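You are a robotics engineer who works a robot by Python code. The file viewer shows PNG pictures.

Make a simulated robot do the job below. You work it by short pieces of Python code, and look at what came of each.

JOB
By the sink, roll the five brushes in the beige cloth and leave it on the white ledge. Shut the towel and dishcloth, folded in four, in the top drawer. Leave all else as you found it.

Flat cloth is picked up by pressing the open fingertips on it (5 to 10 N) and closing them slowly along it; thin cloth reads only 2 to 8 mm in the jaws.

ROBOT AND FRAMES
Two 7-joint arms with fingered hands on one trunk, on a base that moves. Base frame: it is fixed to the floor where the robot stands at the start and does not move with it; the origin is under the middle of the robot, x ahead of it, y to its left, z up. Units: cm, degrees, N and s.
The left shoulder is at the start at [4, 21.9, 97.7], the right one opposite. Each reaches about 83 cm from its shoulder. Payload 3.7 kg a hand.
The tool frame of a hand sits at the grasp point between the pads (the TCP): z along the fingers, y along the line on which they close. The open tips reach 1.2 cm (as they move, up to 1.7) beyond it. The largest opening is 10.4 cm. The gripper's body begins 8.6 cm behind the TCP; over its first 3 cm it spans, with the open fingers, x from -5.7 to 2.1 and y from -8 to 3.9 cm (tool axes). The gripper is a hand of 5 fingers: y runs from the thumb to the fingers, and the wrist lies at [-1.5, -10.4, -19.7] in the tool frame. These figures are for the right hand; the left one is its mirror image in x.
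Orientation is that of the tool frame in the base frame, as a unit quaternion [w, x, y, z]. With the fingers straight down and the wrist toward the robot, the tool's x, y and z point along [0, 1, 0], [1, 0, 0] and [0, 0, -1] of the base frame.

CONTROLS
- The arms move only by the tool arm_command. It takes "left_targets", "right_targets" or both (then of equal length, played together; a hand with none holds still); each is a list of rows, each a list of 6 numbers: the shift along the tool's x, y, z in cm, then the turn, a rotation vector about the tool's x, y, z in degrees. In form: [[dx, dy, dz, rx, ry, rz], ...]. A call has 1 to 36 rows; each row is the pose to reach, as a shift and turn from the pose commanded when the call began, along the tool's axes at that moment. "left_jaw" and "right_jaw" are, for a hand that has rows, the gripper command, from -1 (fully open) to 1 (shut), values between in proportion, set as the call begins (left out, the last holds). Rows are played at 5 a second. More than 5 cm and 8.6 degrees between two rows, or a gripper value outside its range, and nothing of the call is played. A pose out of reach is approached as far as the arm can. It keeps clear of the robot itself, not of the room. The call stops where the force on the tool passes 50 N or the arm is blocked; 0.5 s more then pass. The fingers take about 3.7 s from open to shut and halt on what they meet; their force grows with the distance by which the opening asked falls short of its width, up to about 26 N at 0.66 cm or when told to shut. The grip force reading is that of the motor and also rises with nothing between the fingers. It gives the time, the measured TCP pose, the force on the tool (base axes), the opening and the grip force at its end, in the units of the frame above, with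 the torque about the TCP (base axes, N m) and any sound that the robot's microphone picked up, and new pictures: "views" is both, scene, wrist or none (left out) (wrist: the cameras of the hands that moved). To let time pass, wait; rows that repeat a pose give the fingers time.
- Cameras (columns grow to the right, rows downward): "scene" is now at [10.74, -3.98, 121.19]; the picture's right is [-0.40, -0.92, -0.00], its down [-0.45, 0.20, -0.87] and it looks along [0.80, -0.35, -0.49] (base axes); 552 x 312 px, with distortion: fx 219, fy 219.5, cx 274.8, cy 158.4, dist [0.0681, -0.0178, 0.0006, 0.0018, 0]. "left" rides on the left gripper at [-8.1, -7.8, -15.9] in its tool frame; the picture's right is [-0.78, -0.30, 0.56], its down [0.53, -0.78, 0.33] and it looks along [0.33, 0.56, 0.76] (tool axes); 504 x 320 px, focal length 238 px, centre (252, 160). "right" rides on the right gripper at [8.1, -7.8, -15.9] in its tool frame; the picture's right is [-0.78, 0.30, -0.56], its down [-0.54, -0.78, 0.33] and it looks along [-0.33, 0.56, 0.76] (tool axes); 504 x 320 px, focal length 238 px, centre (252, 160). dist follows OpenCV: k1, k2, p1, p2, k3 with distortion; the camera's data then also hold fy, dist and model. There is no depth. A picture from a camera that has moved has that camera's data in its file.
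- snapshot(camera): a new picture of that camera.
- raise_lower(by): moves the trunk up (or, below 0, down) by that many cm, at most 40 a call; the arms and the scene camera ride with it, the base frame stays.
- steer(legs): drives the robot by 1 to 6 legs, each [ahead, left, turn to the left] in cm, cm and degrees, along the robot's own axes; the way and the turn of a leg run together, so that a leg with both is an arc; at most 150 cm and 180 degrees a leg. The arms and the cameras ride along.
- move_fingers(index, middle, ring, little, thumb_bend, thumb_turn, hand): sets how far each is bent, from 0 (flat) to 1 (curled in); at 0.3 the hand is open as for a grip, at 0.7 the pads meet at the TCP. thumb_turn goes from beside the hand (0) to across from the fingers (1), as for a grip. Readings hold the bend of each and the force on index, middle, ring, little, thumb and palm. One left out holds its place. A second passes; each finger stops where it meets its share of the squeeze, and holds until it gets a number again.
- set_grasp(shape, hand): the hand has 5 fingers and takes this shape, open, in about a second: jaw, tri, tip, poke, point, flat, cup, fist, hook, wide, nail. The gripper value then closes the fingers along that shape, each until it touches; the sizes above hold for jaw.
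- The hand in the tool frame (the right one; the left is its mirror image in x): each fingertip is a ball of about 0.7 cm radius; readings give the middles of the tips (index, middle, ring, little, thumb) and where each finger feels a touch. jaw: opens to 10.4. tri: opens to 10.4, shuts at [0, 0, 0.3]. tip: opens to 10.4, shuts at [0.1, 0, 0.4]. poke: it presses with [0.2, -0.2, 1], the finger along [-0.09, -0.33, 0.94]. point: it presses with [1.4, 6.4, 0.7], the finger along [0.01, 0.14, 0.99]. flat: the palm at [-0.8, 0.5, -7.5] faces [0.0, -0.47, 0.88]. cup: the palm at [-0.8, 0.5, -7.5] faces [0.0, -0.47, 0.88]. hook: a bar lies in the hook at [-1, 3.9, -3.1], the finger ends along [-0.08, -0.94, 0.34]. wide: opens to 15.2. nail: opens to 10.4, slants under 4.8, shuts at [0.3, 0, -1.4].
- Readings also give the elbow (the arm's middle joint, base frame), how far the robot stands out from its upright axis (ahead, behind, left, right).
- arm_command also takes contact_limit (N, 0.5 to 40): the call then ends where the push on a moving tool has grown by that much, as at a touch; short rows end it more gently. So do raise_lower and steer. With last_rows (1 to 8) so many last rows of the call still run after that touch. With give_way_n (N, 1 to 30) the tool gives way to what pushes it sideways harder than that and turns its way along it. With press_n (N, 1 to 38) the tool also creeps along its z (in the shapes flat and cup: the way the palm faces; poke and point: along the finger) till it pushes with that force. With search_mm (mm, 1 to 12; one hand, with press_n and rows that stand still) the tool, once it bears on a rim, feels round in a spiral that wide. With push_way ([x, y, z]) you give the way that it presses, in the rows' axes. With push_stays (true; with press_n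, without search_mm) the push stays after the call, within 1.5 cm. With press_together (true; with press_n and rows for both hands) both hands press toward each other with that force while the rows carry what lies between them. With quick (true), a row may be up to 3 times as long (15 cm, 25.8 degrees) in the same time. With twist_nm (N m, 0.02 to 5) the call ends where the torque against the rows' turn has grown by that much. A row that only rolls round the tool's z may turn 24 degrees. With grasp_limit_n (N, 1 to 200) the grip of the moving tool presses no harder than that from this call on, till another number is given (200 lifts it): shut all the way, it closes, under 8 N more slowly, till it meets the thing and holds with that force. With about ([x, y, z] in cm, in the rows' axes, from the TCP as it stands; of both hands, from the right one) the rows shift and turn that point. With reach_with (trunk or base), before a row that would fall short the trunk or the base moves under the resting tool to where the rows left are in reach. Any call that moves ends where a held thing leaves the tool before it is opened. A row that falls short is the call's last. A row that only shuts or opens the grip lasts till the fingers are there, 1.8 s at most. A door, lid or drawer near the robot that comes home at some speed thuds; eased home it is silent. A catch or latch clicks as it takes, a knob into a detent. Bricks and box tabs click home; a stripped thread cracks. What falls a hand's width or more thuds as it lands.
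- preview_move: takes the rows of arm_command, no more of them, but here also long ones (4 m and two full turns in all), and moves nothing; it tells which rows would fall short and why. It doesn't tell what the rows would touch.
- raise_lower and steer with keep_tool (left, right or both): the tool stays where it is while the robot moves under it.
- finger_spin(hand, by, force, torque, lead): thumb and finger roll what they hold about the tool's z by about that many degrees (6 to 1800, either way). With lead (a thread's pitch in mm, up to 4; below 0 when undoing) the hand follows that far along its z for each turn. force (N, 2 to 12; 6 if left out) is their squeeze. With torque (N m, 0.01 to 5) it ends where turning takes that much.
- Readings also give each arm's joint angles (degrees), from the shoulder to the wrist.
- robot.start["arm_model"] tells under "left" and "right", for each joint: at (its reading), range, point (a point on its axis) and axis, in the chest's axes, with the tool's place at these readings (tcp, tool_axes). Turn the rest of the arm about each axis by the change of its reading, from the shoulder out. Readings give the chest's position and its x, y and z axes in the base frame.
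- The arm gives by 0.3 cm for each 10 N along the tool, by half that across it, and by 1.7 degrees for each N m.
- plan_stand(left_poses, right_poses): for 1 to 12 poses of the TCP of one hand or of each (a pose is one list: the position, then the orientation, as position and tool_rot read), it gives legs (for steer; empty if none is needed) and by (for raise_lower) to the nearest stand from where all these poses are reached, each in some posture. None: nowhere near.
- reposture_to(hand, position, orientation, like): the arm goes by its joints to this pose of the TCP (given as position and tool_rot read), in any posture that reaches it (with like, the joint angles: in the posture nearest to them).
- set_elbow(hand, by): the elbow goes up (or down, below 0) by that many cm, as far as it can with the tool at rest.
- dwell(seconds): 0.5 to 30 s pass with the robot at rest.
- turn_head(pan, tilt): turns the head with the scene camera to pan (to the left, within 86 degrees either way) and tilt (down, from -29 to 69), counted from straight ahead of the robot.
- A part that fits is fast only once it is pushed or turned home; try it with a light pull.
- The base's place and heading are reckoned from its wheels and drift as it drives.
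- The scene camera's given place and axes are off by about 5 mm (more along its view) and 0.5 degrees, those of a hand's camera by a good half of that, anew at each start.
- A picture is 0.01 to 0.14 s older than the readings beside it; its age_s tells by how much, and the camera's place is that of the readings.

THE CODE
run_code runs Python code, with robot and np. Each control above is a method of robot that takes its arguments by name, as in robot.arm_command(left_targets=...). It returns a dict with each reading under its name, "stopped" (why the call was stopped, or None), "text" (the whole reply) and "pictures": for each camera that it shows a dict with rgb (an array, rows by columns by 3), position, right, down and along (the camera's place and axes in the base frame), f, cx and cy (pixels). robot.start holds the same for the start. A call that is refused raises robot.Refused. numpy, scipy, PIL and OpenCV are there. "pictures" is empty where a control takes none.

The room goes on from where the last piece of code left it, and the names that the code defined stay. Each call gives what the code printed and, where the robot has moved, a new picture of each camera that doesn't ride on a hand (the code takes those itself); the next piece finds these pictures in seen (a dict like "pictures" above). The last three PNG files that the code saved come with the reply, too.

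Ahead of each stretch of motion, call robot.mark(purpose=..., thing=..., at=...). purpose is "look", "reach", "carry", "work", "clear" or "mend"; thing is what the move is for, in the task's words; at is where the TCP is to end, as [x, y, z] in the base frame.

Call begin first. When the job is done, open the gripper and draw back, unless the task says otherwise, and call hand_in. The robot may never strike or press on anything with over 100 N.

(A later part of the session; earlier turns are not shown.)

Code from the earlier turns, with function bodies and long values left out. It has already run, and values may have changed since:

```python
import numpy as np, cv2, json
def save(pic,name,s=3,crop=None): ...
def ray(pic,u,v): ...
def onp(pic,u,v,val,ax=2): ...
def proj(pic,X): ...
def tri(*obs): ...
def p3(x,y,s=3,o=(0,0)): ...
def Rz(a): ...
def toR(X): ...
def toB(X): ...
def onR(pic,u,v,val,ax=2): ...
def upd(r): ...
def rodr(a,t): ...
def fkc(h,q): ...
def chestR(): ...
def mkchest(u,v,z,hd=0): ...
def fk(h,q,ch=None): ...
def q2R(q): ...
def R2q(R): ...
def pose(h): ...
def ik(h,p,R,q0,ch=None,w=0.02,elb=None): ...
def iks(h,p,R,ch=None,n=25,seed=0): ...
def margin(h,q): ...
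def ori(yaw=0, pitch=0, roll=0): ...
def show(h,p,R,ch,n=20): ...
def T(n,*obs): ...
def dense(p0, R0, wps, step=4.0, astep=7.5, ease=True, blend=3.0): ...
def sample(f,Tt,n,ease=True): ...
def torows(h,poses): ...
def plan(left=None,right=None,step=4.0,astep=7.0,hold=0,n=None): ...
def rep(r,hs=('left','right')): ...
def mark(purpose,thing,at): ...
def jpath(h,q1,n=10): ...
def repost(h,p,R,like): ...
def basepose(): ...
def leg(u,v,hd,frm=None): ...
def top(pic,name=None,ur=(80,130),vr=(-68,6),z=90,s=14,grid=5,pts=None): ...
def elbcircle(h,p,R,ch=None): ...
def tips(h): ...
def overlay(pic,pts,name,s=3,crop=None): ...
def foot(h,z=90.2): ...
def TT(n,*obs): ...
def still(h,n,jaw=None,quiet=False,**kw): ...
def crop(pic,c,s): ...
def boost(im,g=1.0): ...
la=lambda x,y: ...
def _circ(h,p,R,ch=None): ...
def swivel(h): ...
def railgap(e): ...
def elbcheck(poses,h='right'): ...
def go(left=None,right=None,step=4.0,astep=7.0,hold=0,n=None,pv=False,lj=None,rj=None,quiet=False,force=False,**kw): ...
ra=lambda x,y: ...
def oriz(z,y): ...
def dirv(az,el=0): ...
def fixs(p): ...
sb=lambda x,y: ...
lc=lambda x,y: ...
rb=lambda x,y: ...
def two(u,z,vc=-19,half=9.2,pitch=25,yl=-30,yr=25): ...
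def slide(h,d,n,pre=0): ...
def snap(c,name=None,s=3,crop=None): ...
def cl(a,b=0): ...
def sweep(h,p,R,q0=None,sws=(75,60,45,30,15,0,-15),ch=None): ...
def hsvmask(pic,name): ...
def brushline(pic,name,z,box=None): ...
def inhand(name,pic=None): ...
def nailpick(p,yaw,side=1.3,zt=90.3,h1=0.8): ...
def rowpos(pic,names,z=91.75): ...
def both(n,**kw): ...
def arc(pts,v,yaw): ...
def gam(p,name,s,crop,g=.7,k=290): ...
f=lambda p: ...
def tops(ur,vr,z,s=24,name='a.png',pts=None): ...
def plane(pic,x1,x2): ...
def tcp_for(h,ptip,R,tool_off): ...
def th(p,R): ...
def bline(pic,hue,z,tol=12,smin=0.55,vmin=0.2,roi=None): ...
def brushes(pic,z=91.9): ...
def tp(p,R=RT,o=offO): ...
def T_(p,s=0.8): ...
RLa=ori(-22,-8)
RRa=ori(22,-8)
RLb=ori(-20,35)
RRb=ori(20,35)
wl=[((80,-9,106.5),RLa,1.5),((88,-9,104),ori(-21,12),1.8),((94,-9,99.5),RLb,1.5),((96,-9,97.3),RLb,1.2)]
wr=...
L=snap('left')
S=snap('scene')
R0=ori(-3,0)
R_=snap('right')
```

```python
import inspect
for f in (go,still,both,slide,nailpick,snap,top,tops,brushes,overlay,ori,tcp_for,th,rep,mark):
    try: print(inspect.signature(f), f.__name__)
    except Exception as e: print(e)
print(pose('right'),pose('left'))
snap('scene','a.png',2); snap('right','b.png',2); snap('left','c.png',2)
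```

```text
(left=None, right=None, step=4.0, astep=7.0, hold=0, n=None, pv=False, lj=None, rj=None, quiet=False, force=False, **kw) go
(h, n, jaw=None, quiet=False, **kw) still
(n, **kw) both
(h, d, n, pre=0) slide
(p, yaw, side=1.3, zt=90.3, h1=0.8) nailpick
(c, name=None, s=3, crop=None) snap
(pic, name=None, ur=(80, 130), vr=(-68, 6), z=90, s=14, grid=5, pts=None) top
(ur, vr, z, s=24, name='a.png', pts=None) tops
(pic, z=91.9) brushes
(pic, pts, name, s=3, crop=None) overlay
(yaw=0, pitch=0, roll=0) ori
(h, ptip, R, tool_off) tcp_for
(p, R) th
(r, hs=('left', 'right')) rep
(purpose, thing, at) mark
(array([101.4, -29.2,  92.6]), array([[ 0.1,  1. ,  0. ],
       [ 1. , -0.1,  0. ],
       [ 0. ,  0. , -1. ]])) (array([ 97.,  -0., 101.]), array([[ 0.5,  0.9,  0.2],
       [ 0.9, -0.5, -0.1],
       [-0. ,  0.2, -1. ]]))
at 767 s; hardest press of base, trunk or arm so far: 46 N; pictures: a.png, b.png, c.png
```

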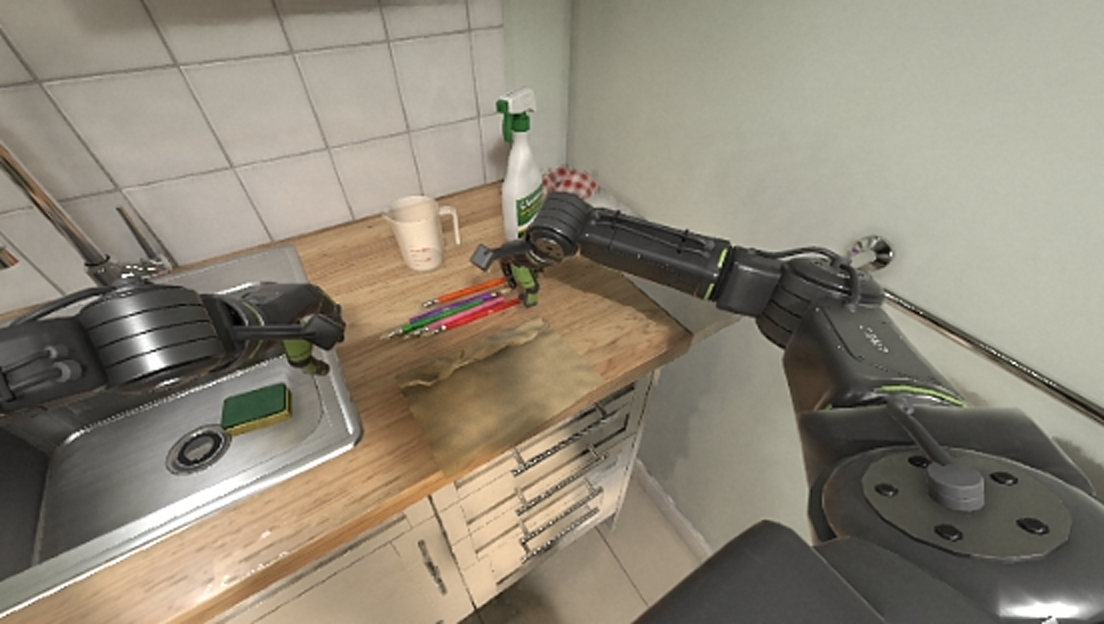

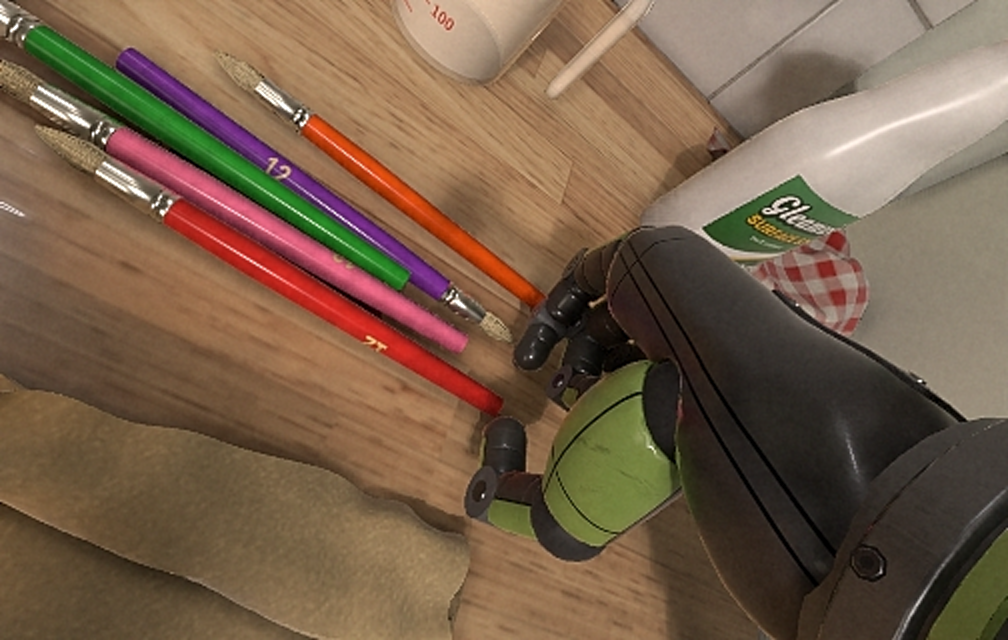

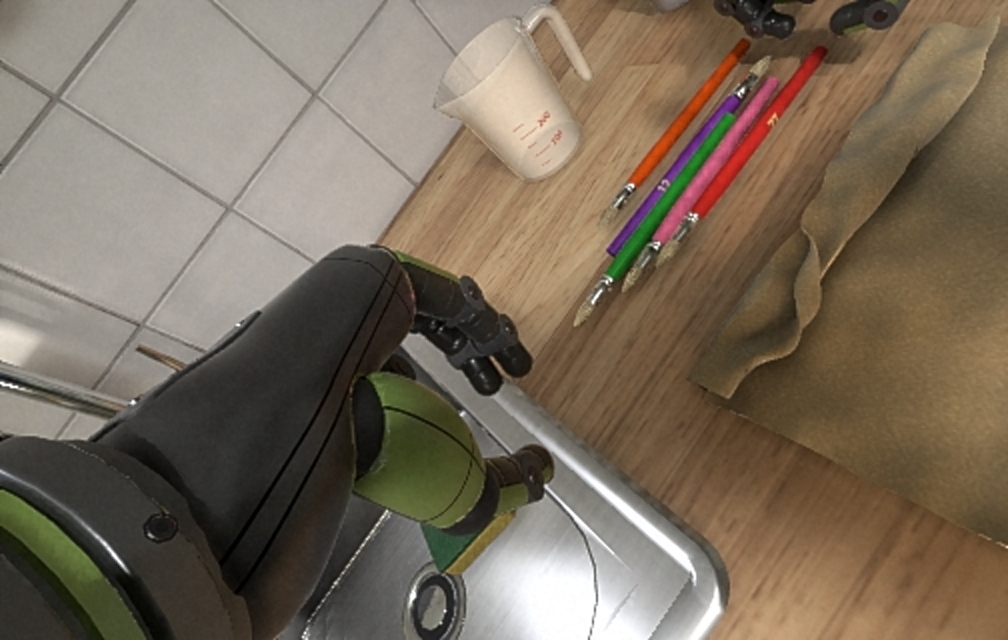

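```python
print(tips('right'))
print(brushes(R_,91.6))
tops((76,116),(-40,4),91.3,16,'a.png')
```

```text
[[103.2 -28.9  94. ]
 [101.  -30.   97.3]
 [100.6 -31.7  98.1]
 [100.4 -32.7  98.7]
 [ 99.5 -28.8  94.2]]
orange [107.8 -30.3] [108.9 -17.3] -5
red [101.7 -29.7] [102.4 -15.8] -3
green [104.7 -23.8] [105.4  -9.7] -3
pink [103.4 -21.9] [103.8 -17.7] -6
purple [105.5 -25.5] [106.7 -11.6] -5
{'orange': (array([107.8, -30.3]), array([108.9, -17.3]), -5.243875199948064), 'red': (array([101.7, -29.7]), array([102.4, -15.8]), -3.1865484885864106), 'green': (array([104.7, -23.8]), array([105.4,  -9.7]), -3.0103403410838183), 'pink': (array([103.4, -21.9]), array([103.8, -17.7]), -6.350654920531468), 'purple': (array([105.5, -25.5]), array([106.7, -11.6]), -4.947469721823751)}
at 767 s; hardest press of base, trunk or arm so far: 46 N; pictures: a.png
```

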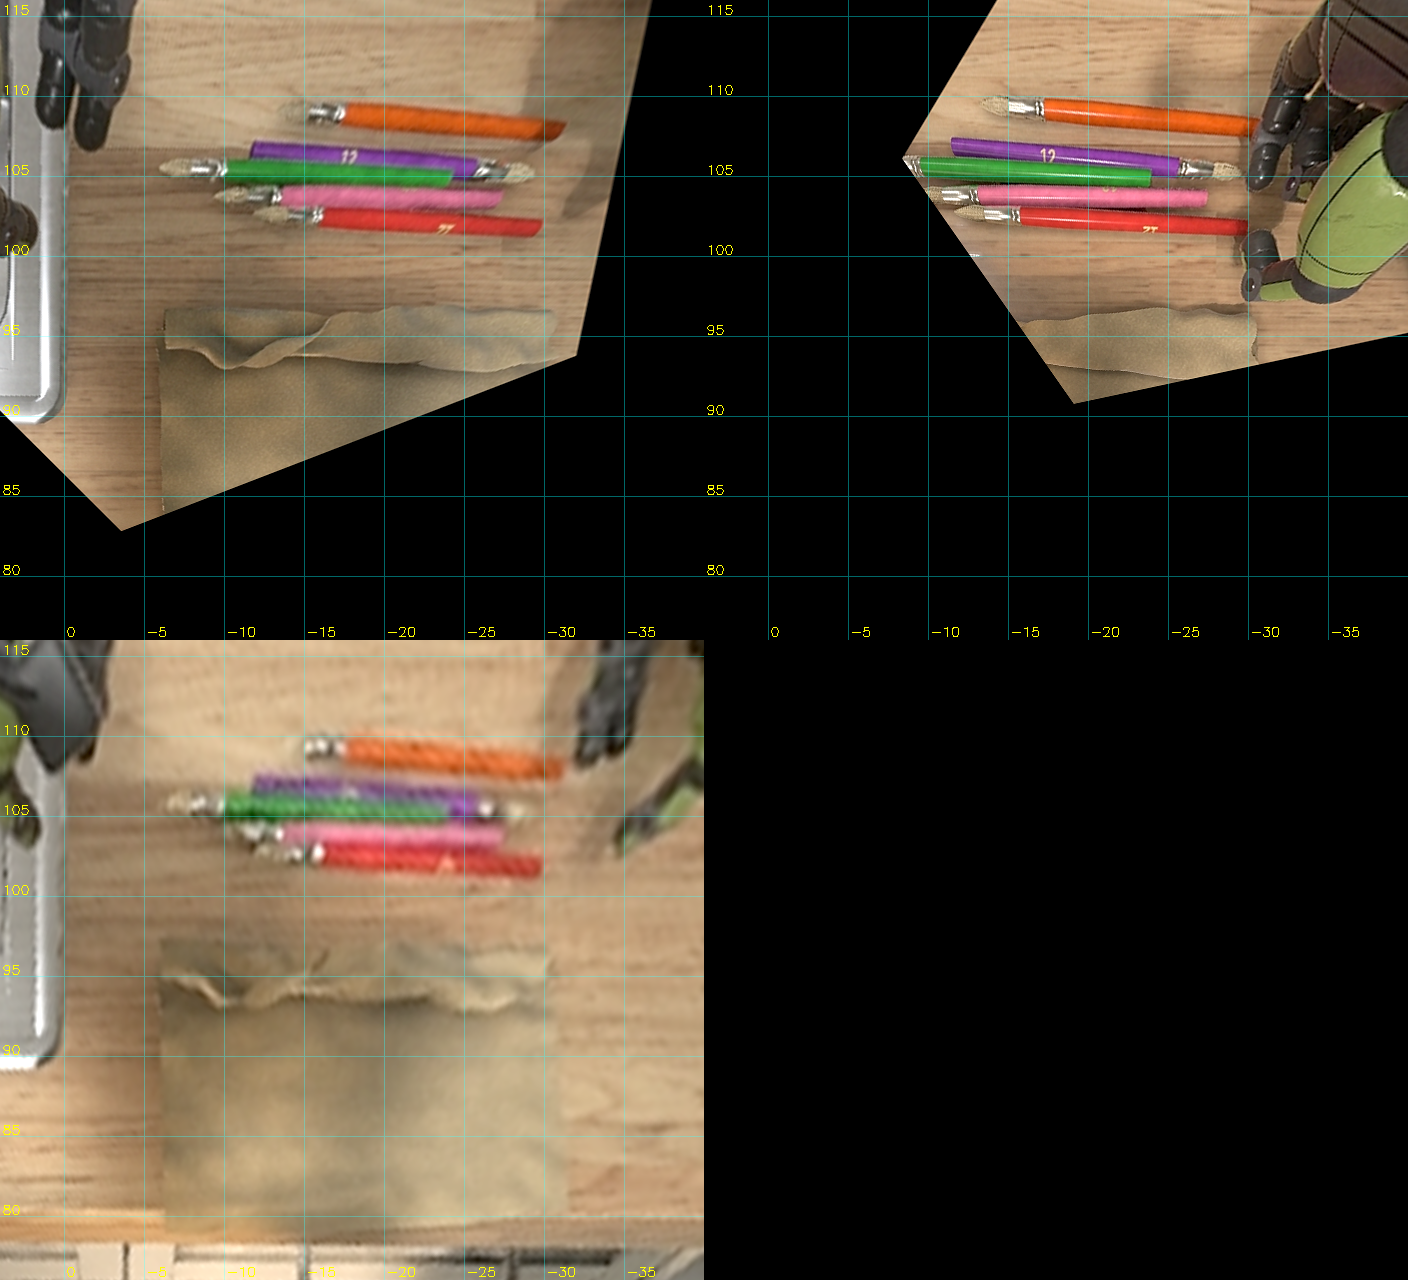

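```python
R0=ori(-3,0)
mark('reach','red brush',(99.5,-21.5,90.35))
A=lambda *a: np.array(a,float)
r=go(right=[(A(101.4,-29.1,91.2),R0,1.0),(A(101.3,-29.1,90.45),R0,0.6),(A(100.0,-28.6,90.45),R0,0.7),(A(99.6,-26.5,90.45),R0,1.0),(A(99.5,-21.6,90.45),R0,1.2)],contact_limit=4)
print(tips('right'))
snap('right','b.png',2); snap('left'); snap('scene')
brushes(R_,91.6); brushes(L,91.6)
tops((88,112),(-36,0),91.5,20,'a.png')
```

```text
t 772.0 stopped: None
  right [ 99.5 -21.6  90.5] z [0.0, 0.0, -1.0] yaw -3 F [-0.2 -0.4  0.4] w 2.18 gf 0.1 ff [0.0, 0.0, 0.0, 0.0, 0.0, 0.1] elb [ 66.8 -42.  109.3] q [ 55.  45. -63.  98.  38. -70.  53.]
[[101.3 -21.4  91.8]
 [ 99.  -22.5  95.1]
 [ 98.7 -24.1  95.9]
 [ 98.5 -25.2  96.5]
 [ 97.6 -21.2  92. ]]
orange [107.8 -30.3] [108.9 -17.3] -5
red [101.7 -29.7] [102.4 -15.8] -3
green [104.7 -23.8] [105.4  -9.7] -3
pink [103.4 -21.9] [103.8 -17.7] -6
purple [105.5 -25.5] [106.7 -11.6] -5
orange [107.5 -30.7] [108.5 -17.3] -4
red [101.6 -29.4] [102.2 -15.8] -3
green [104.6 -23.7] [105.1 -10. ] -2
pink [103.3 -26.7] [103.5 -13.5] -1
purple [105.3 -25.3] [106.2 -18.2] -7
at 772 s; hardest press of base, trunk or arm so far: 46 N; pictures: scene, b.png, a.png
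```

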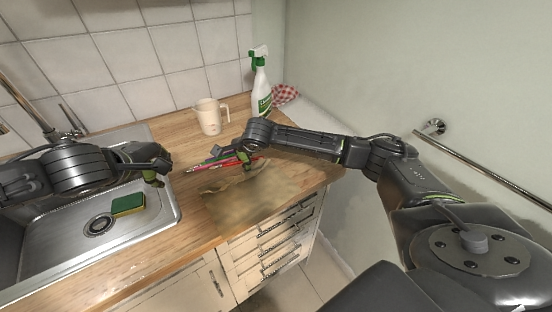

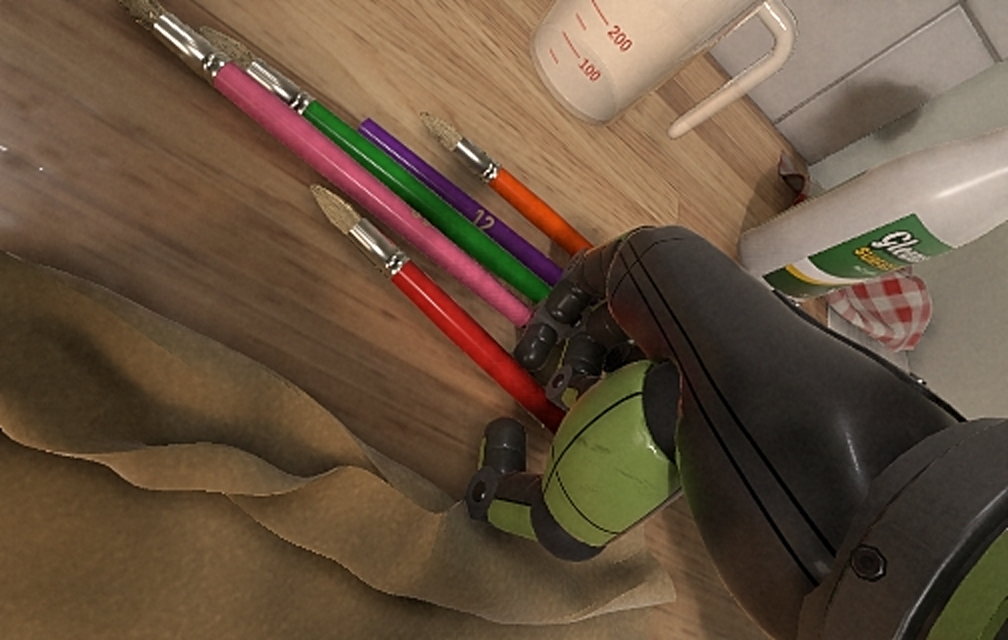

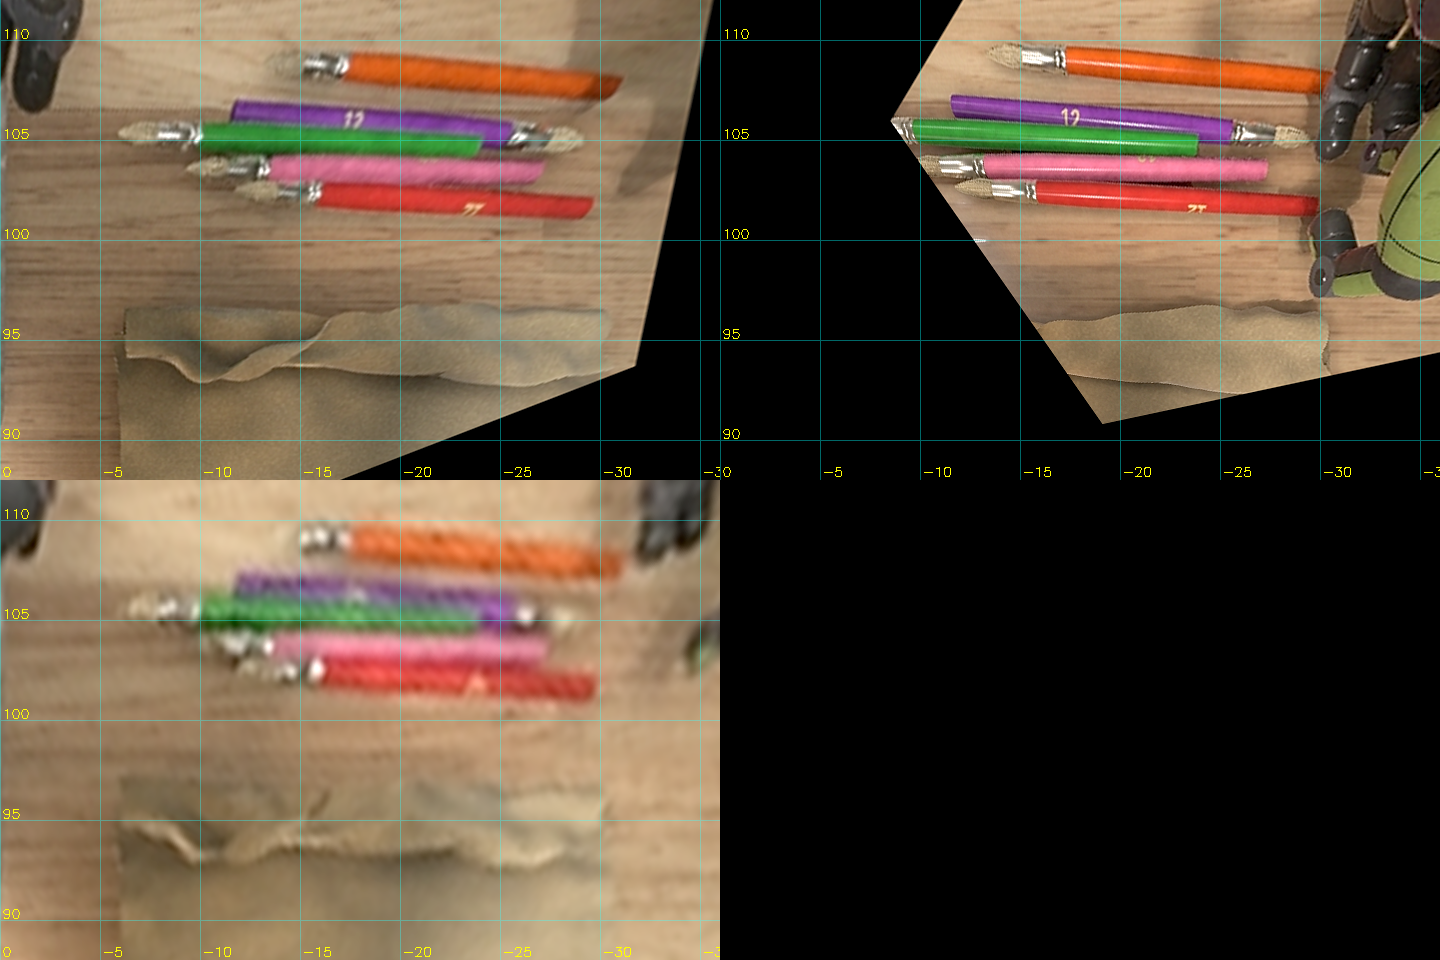

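```python
def look(rn=None,ln=None,sn=None):
    global L,R_,S
    R_=snap('right',rn,2); L=snap('left',ln,2); S=snap('scene',sn,2)
look()
_=brushes(R_,91.6); _=brushes(L,91.6)
tops((88,112),(-36,0),91.5,20,'a.png')
```

```text
orange [108.5 -23.6] [108.8 -17.5] -3
red [ 99.7 -23. ] [101.7 -15.5] -15
green [104.6 -21.7] [105.8  -9.9] -6
pink [103.5 -19.1] [103.7 -17.8] -7
purple [106.4 -17.3] [106.7 -11.7] -3
orange [108.1 -23.9] [108.5 -17.3] -3
red [ 99.7 -22.9] [101.5 -15.4] -14
green [104.3 -21.6] [105.4 -10.1] -6
pink [102.8 -20.9] [104.6  -7.6] -8
purple [106. -17.] [106.4 -11.6] -4
at 772 s; hardest press of base, trunk or arm so far: 46 N; pictures: a.png
```

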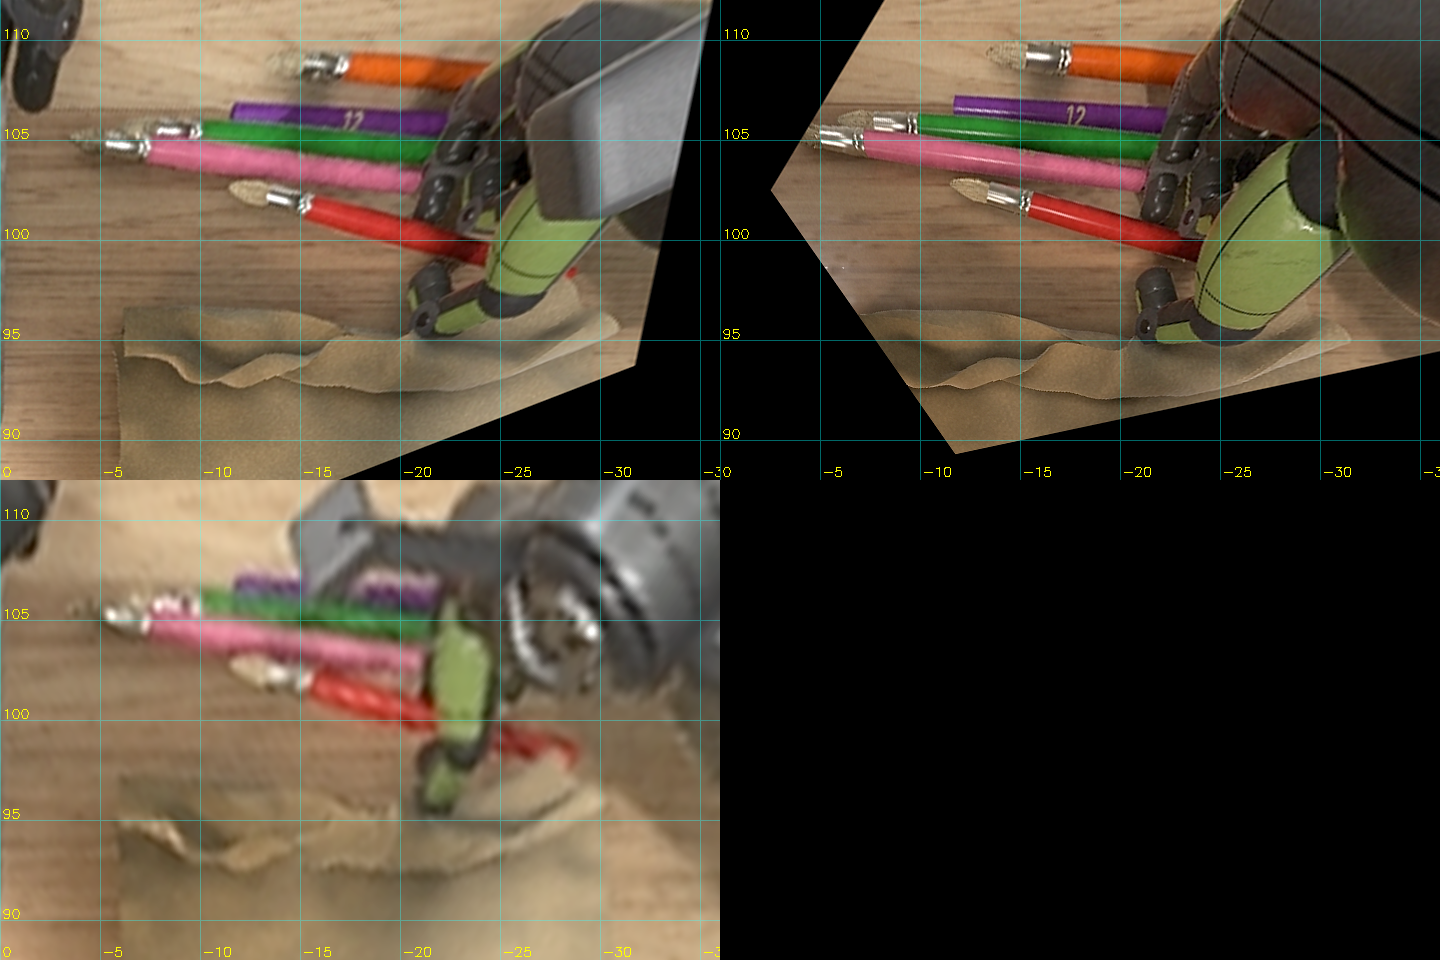

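```python
r=still('right',2,press_n=3)
r=still('right',5,jaw=1,grasp_limit_n=5,press_n=3)
print(tips('right'))
mark('carry','red brush',(91.2,-18.8,91.2))
p,R=pose('right')
r=go(right=[(p+[0,0,2.4],R,0.8)])
look('b.png')
_=brushes(R_,94.0); _=brushes(L,94.0)
tops((88,112),(-36,0),94,20,'a.png')
```

```text
t 772.8 stopped: None
  right [ 99.4 -21.7  90.3] z [0.0, 0.0, -1.0] yaw -3 F [0.1 0.1 0.5] w 2.18 gf 0.0 ff [0.3, 0.1, 0.0, 0.0, 0.0, 0.1] elb [ 66.7 -42.  109.2] q [ 55.  46. -63.  98.  38. -70.  53.]
t 775.3 stopped: None
  right [ 99.4 -21.7  90.2] z [0.0, 0.0, -1.0] yaw -3 F [-0.4  0.2  3. ] w 0.74 gf 4.9 ff [5.7, 0.1, 0.1, 0.0, 5.1, 0.0] elb [ 66.7 -42.  109.2] q [ 55.  46. -63.  98.  38. -69.  53.]
[[100.4 -21.3  91.5]
 [ 99.1 -22.6  95.9]
 [ 98.7 -24.2  96.4]
 [ 98.7 -25.3  97.1]
 [ 98.1 -21.3  91.7]]
t 776.4 stopped: None
  right [ 99.4 -21.7  92.5] z [0.0, -0.0, -1.0] yaw -3 F [ 0.1  0.3 -0.4] w 0.7 gf 4.6 ff [3.8, 0.0, 0.1, 0.0, 3.8, 0.0] elb [ 67.  -42.3 110. ] q [ 57.  46. -62.  99.  40. -72.  52.]
orange [106.  -22.3] [106.4 -16.8] -5
red [ 98.9 -23.5] [100.1 -15.1] -8
green [102.6 -21.2] [103.7 -10.4] -6
pink [102.9 -11.2] [103.  -10.2] -6
purple [104.2 -16.7] [104.5 -11.9] -4
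orange [105.5 -22. ] [106.  -15.7] -4
red [ 98.6 -24.1] [100.  -14.8] -9
green [102.2 -20.5] [103.2  -9.3] -5
pink [100.9 -18.9] [102.5  -7. ] -8
purple [103.5 -21.1] [103.7 -16.4] -2
at 776 s; hardest press of base, trunk or arm so far: 46 N; pictures: scene, b.png, a.png
```

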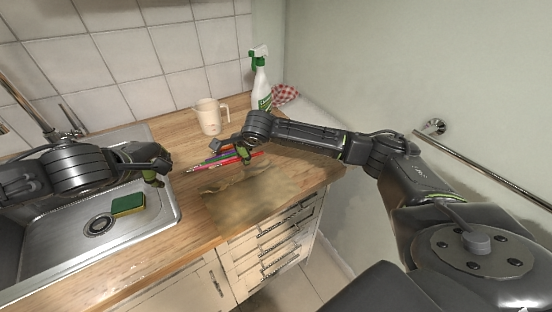

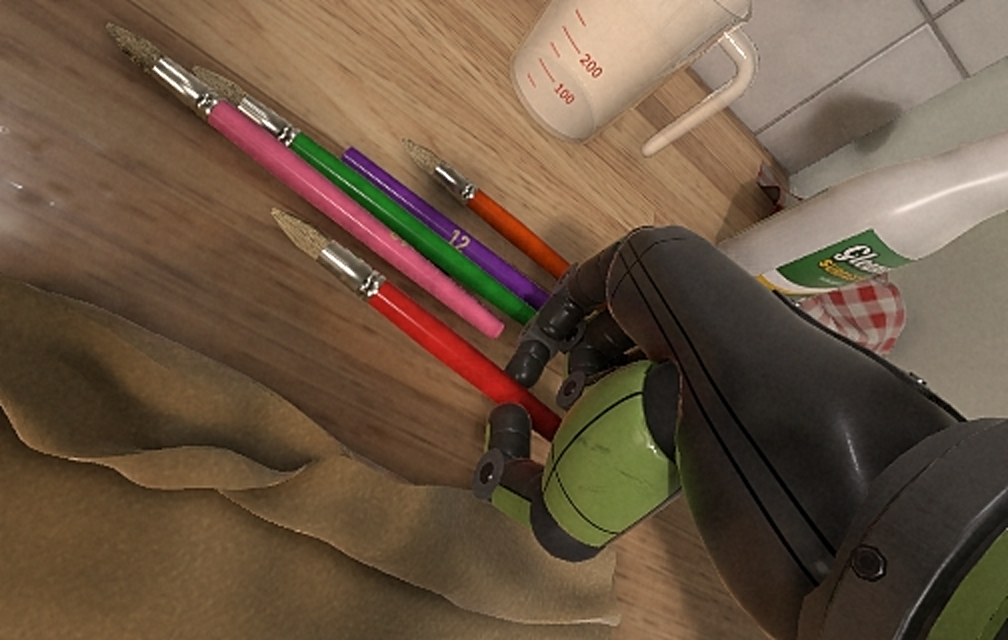

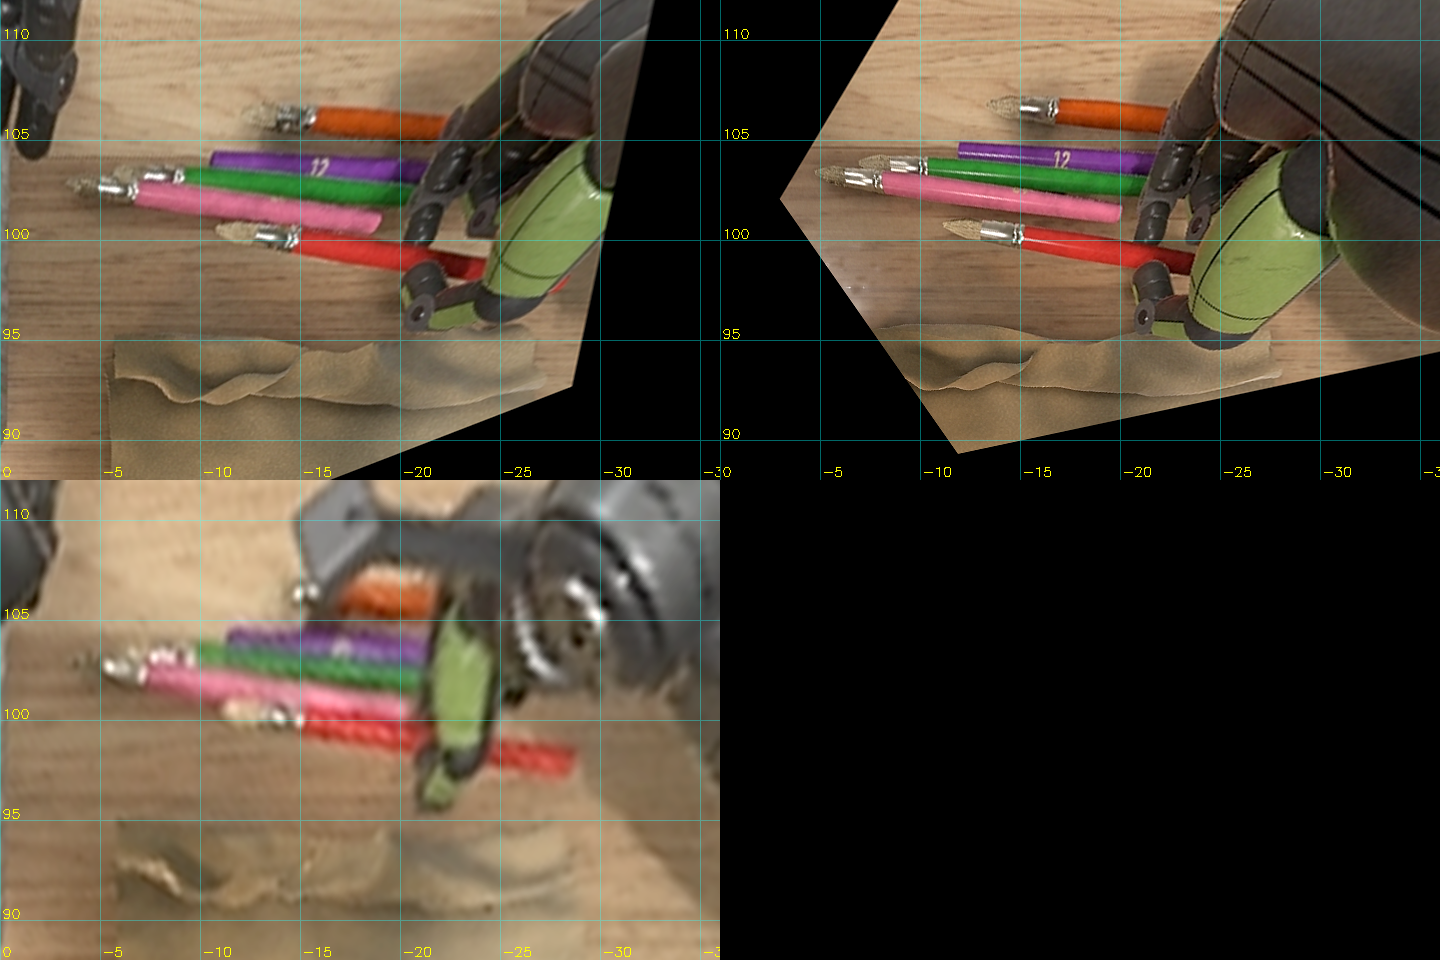

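```python
R1=ori(5.5,0)
mark('carry','red brush',(90.45,-20.1,90.75))
r=go(right=[(A(98.5,-21.5,94.0),ori(-2,0),1.2),(A(92.0,-20.3,94.0),ori(5,0),2.0),(A(90.45,-20.1,92.4),R1,1.5),(A(90.45,-20.1,90.8),R1,0.7)])
look('b.png')
_=brushes(R_,92.2); _=brushes(L,92.2)
tops((78,112),(-36,0),92,18,'a.png')
```

```text
t 779.0 stopped: None
  right [ 90.4 -20.1  90.8] z [0.0, -0.01, -1.0] yaw 5 F [-0.2  0.2  0.7] w 0.7 gf 5.3 ff [3.7, 0.1, 0.1, 0.0, 3.8, 0.0] elb [ 62.  -45.7 109.7] q [ 48.  55. -62. 118.  37. -71.  55.]
orange [107.2 -26.2] [107.8 -17.2] -4
red [ 90.3 -22. ] [ 90.2 -13.6] 1
green [103.4 -22.6] [105.3 -10.1] -8
pink [103.6 -12.5] [103.8 -12.1] -34
purple [105.1 -23.8] [105.5 -18.2] -4
orange [106.9 -29.9] [107.9 -16.9] -5
red [ 90.5 -21.5] [ 90.4 -13.4] 0
green [103.6 -22.8] [104.9  -9.9] -6
pink [102.3 -20.2] [104.1  -7.5] -8
purple [104.8 -24.8] [105.4 -17.6] -5
at 779 s; hardest press of base, trunk or arm so far: 46 N; pictures: scene, b.png, a.png
```

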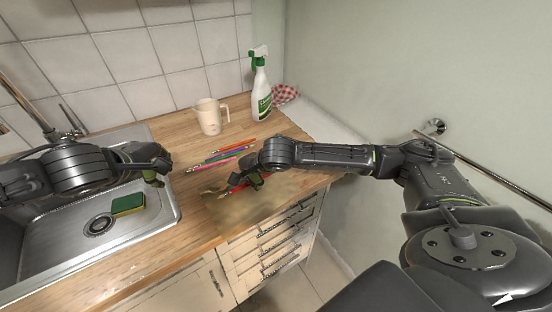

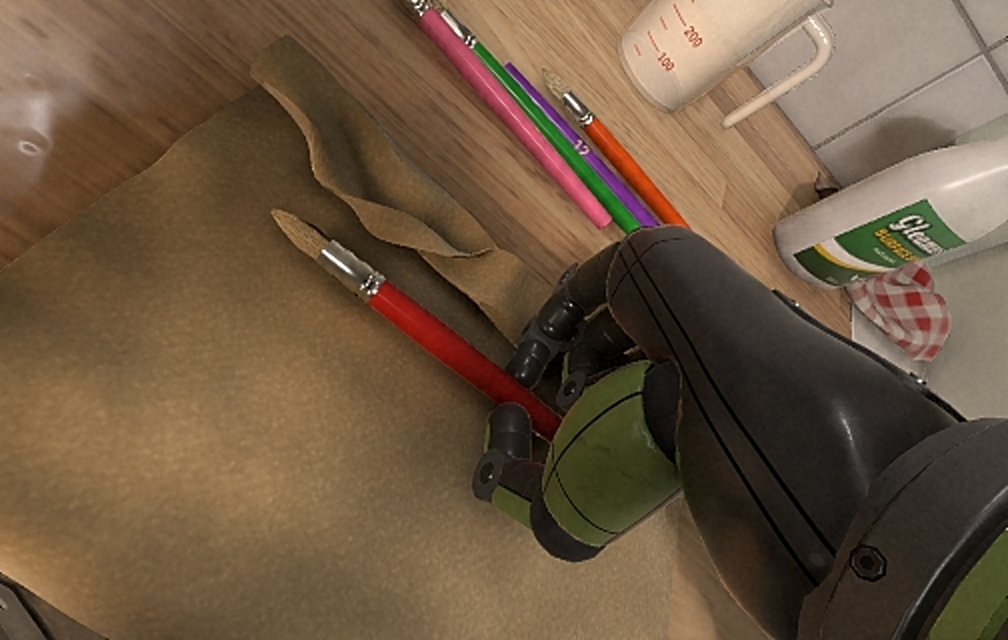

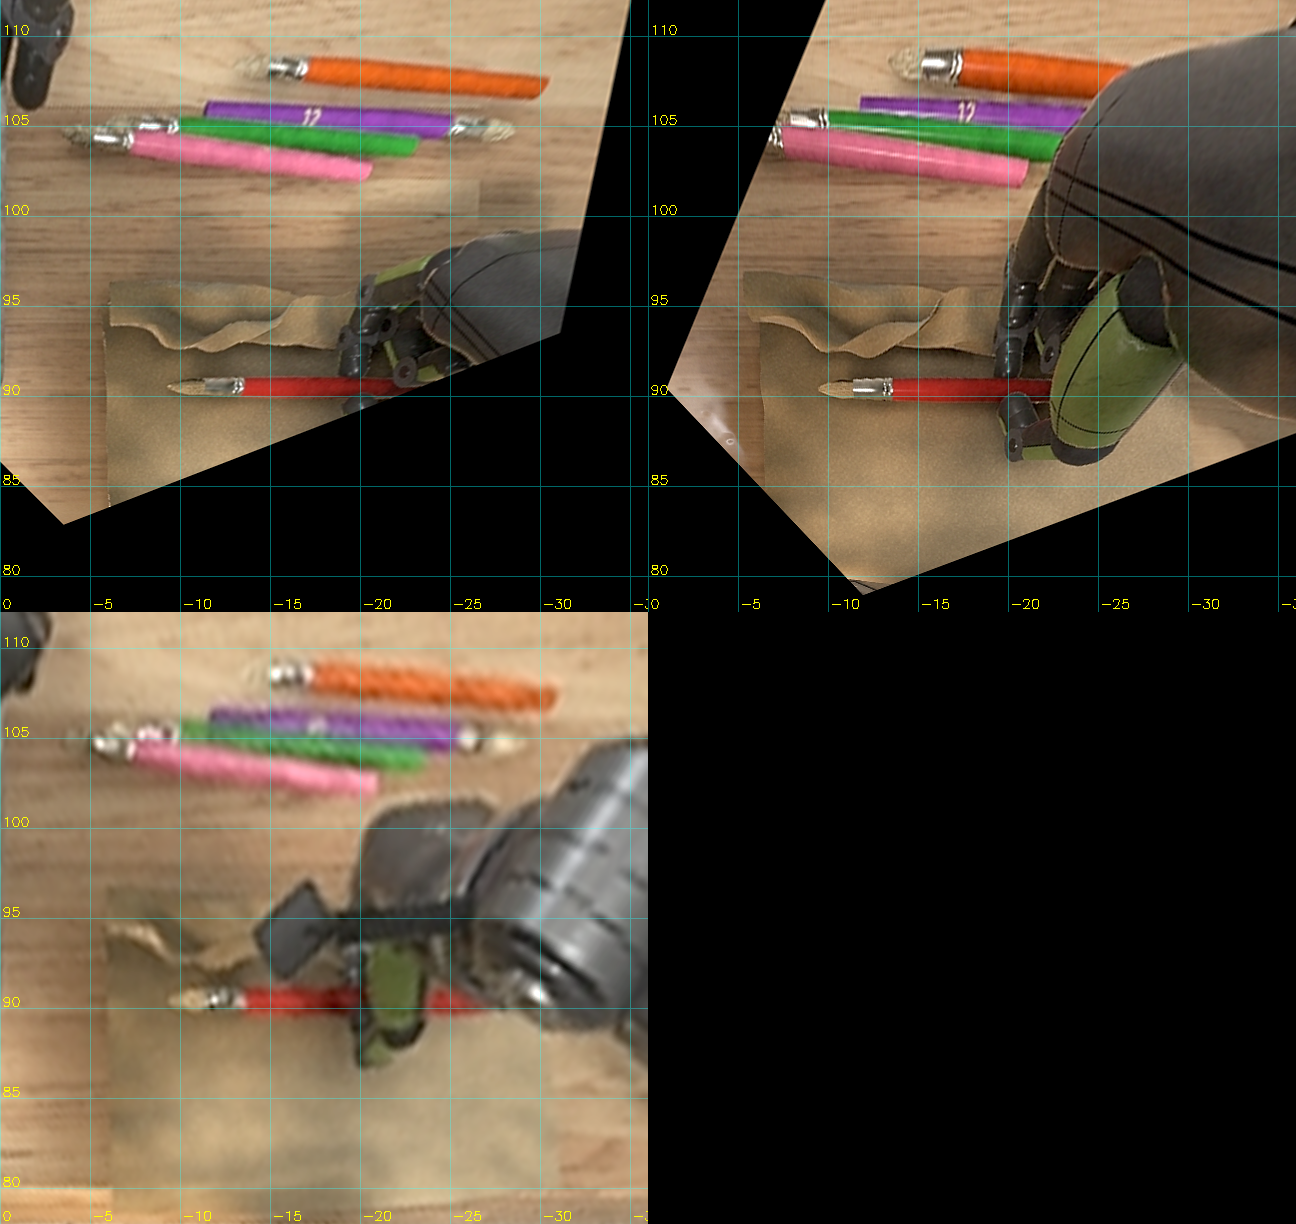

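```python
mark('clear','red brush',(90.45,-20.1,94))
r=still('right',2,jaw=0.7,quiet=True)
p,R=pose('right'); pl,Rl=pose('left')
Rp=ori(-8,0)
mark('reach','pink brush',(102.9,-12.8,92.0))
r=go(right=[(p+[0,0,2.6],R,1.3),(A(94,-18,94.6),ori(0,0),3),(A(101.5,-13.5,94.2),Rp,3),(A(102.85,-12.8,92.2),Rp,1.2)],left=[(A(96,7,102),Rl,4)],rj=0.58)
print(tips('right'))
look('b.png')
_=brushes(R_,91.6); _=brushes(L,91.6)
tops((84,114),(-36,0),91.6,18,'a.png')
```

```text
t 783.3 stopped: None
  left [ 95.9   7.  102. ] z [0.15, -0.09, -0.98] yaw -30 F [-1.8  0.3 -0.3] w 2.94 gf 0.0 ff [0.1, 0.0, 0.0, 0.1, 0.0, 0.0] elb [ 73.   41.2 127.4] q [ 104.   38. -111.  111.   53.  -44.   64.]
  right [102.9 -12.7  92.3] z [0.0, 0.0, -1.0] yaw -8 F [-0.1  0.3  0. ] w 2.22 gf 0.0 ff [0.0, 0.1, 0.0, 0.0, 0.0, 0.0] elb [ 72.4 -34.3 108.5] q [ 60.  29. -64.  88.  32. -80.  60.]
[[104.7 -12.6  93.7]
 [102.4 -13.4  96.9]
 [101.8 -15.1  97.8]
 [101.6 -16.3  98.5]
 [101.  -12.3  93.8]]
orange none
red [131.2 -67.8] [128.7 -64.1] 34
green [105.4 -13.1] [105.5 -10.1] -3
pink [104.8  -9.6] [104.9  -7.6] -2
purple [106.8 -12.6] [106.6 -11.9] 18
orange [107.5 -24.1] [107.5 -24.1] -90
red [ 91.  -20.9] [ 90.3 -13.5] 5
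green [104.2 -23.4] [104.6 -20.5] -6
pink [104.1 -12.4] [104.6  -7.5] -7
purple [105.5 -25.2] [105.7 -21.1] -3
at 783 s; hardest press of base, trunk or arm so far: 46 N; pictures: scene, b.png, a.png
```

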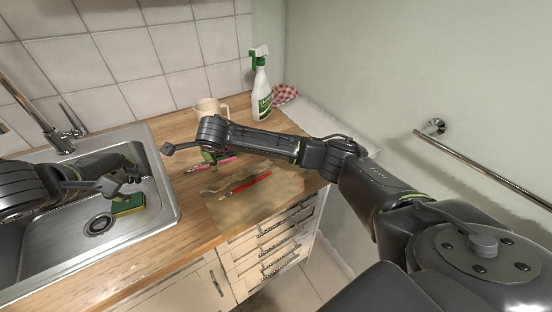

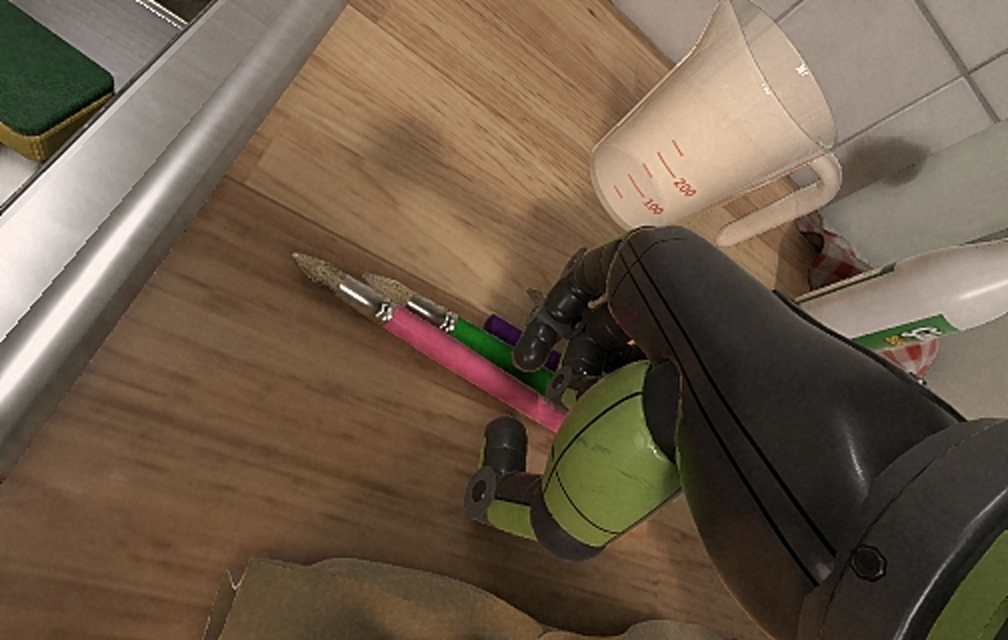

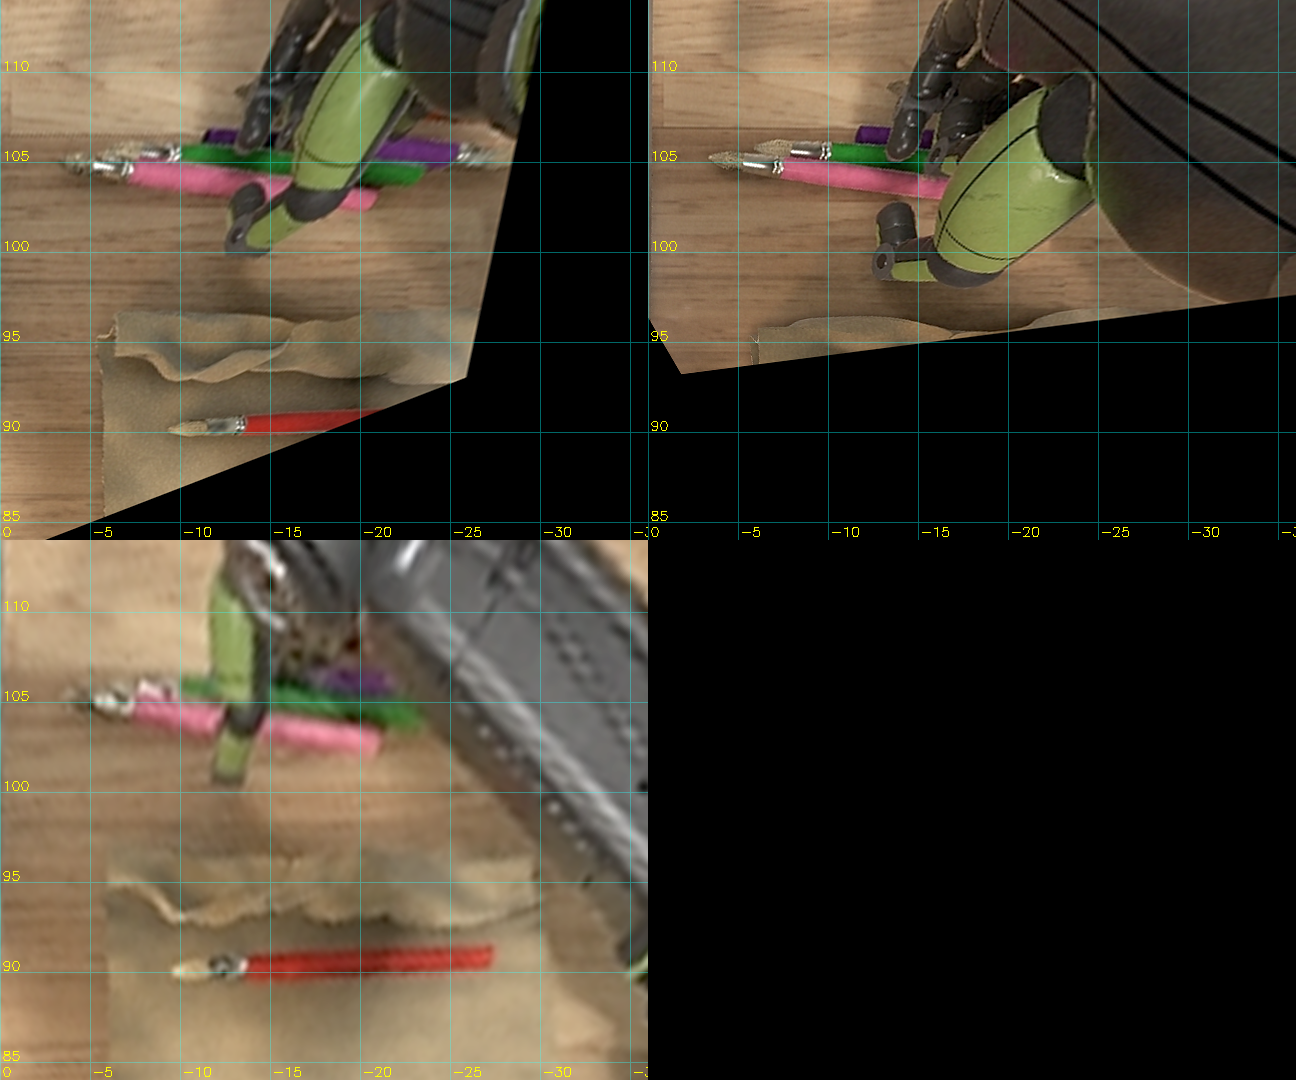

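```python
def rake(p,R,d=2.0,zc=91.3,lim=4):
    y=R[:,1]; p=A(p[0],p[1],0)
    return go(right=[(p+[0,0,zc],R,0.6),(p-0.6*y+[0,0,zc-0.4],R,0.5),(p-1.2*y+[0,0,90.5],R,0.5),(p-d*y+[0,0,90.35],R,0.6)],contact_limit=lim)
r=rake((102.9,-12.75),Rp)
look('b.png')
_=brushes(R_,91.6); _=brushes(L,91.6)
tops((84,114),(-36,0),91.6,18,'a.png')
```

```text
t 784.9 stopped: stopped in row 5 (right hand): the force on the tool changed by as much as was asked; the commanded pose now lies on the row's line, as far along as the tool got
  right [102.6 -12.7  91.3] z [0.01, 0.0, -1.0] yaw -8 F [-0.  -0.4  2.2] w 2.2 gf 0.0 ff [2.0, 0.1, 0.0, 0.0, 0.0, 0.0] elb [ 72.1 -34.5 108.3] q [ 60.  29. -65.  89.  31. -78.  61.]
orange none
red [131.8 -68.8] [129.2 -64.9] 34
green [105.5 -12.7] [105.6 -10.1] -2
pink [104.5 -11. ] [104.8  -9.6] -12
purple [106.7 -12.3] [106.7 -11.9] -6
orange none
red [ 90.9 -20.9] [ 90.3 -13.5] 5
green [104.1 -23.4] [104.3 -20.6] -4
pink [104.  -12.4] [104.6  -7.5] -7
purple none
at 785 s; hardest press of base, trunk or arm so far: 46 N; pictures: scene, b.png, a.png
```

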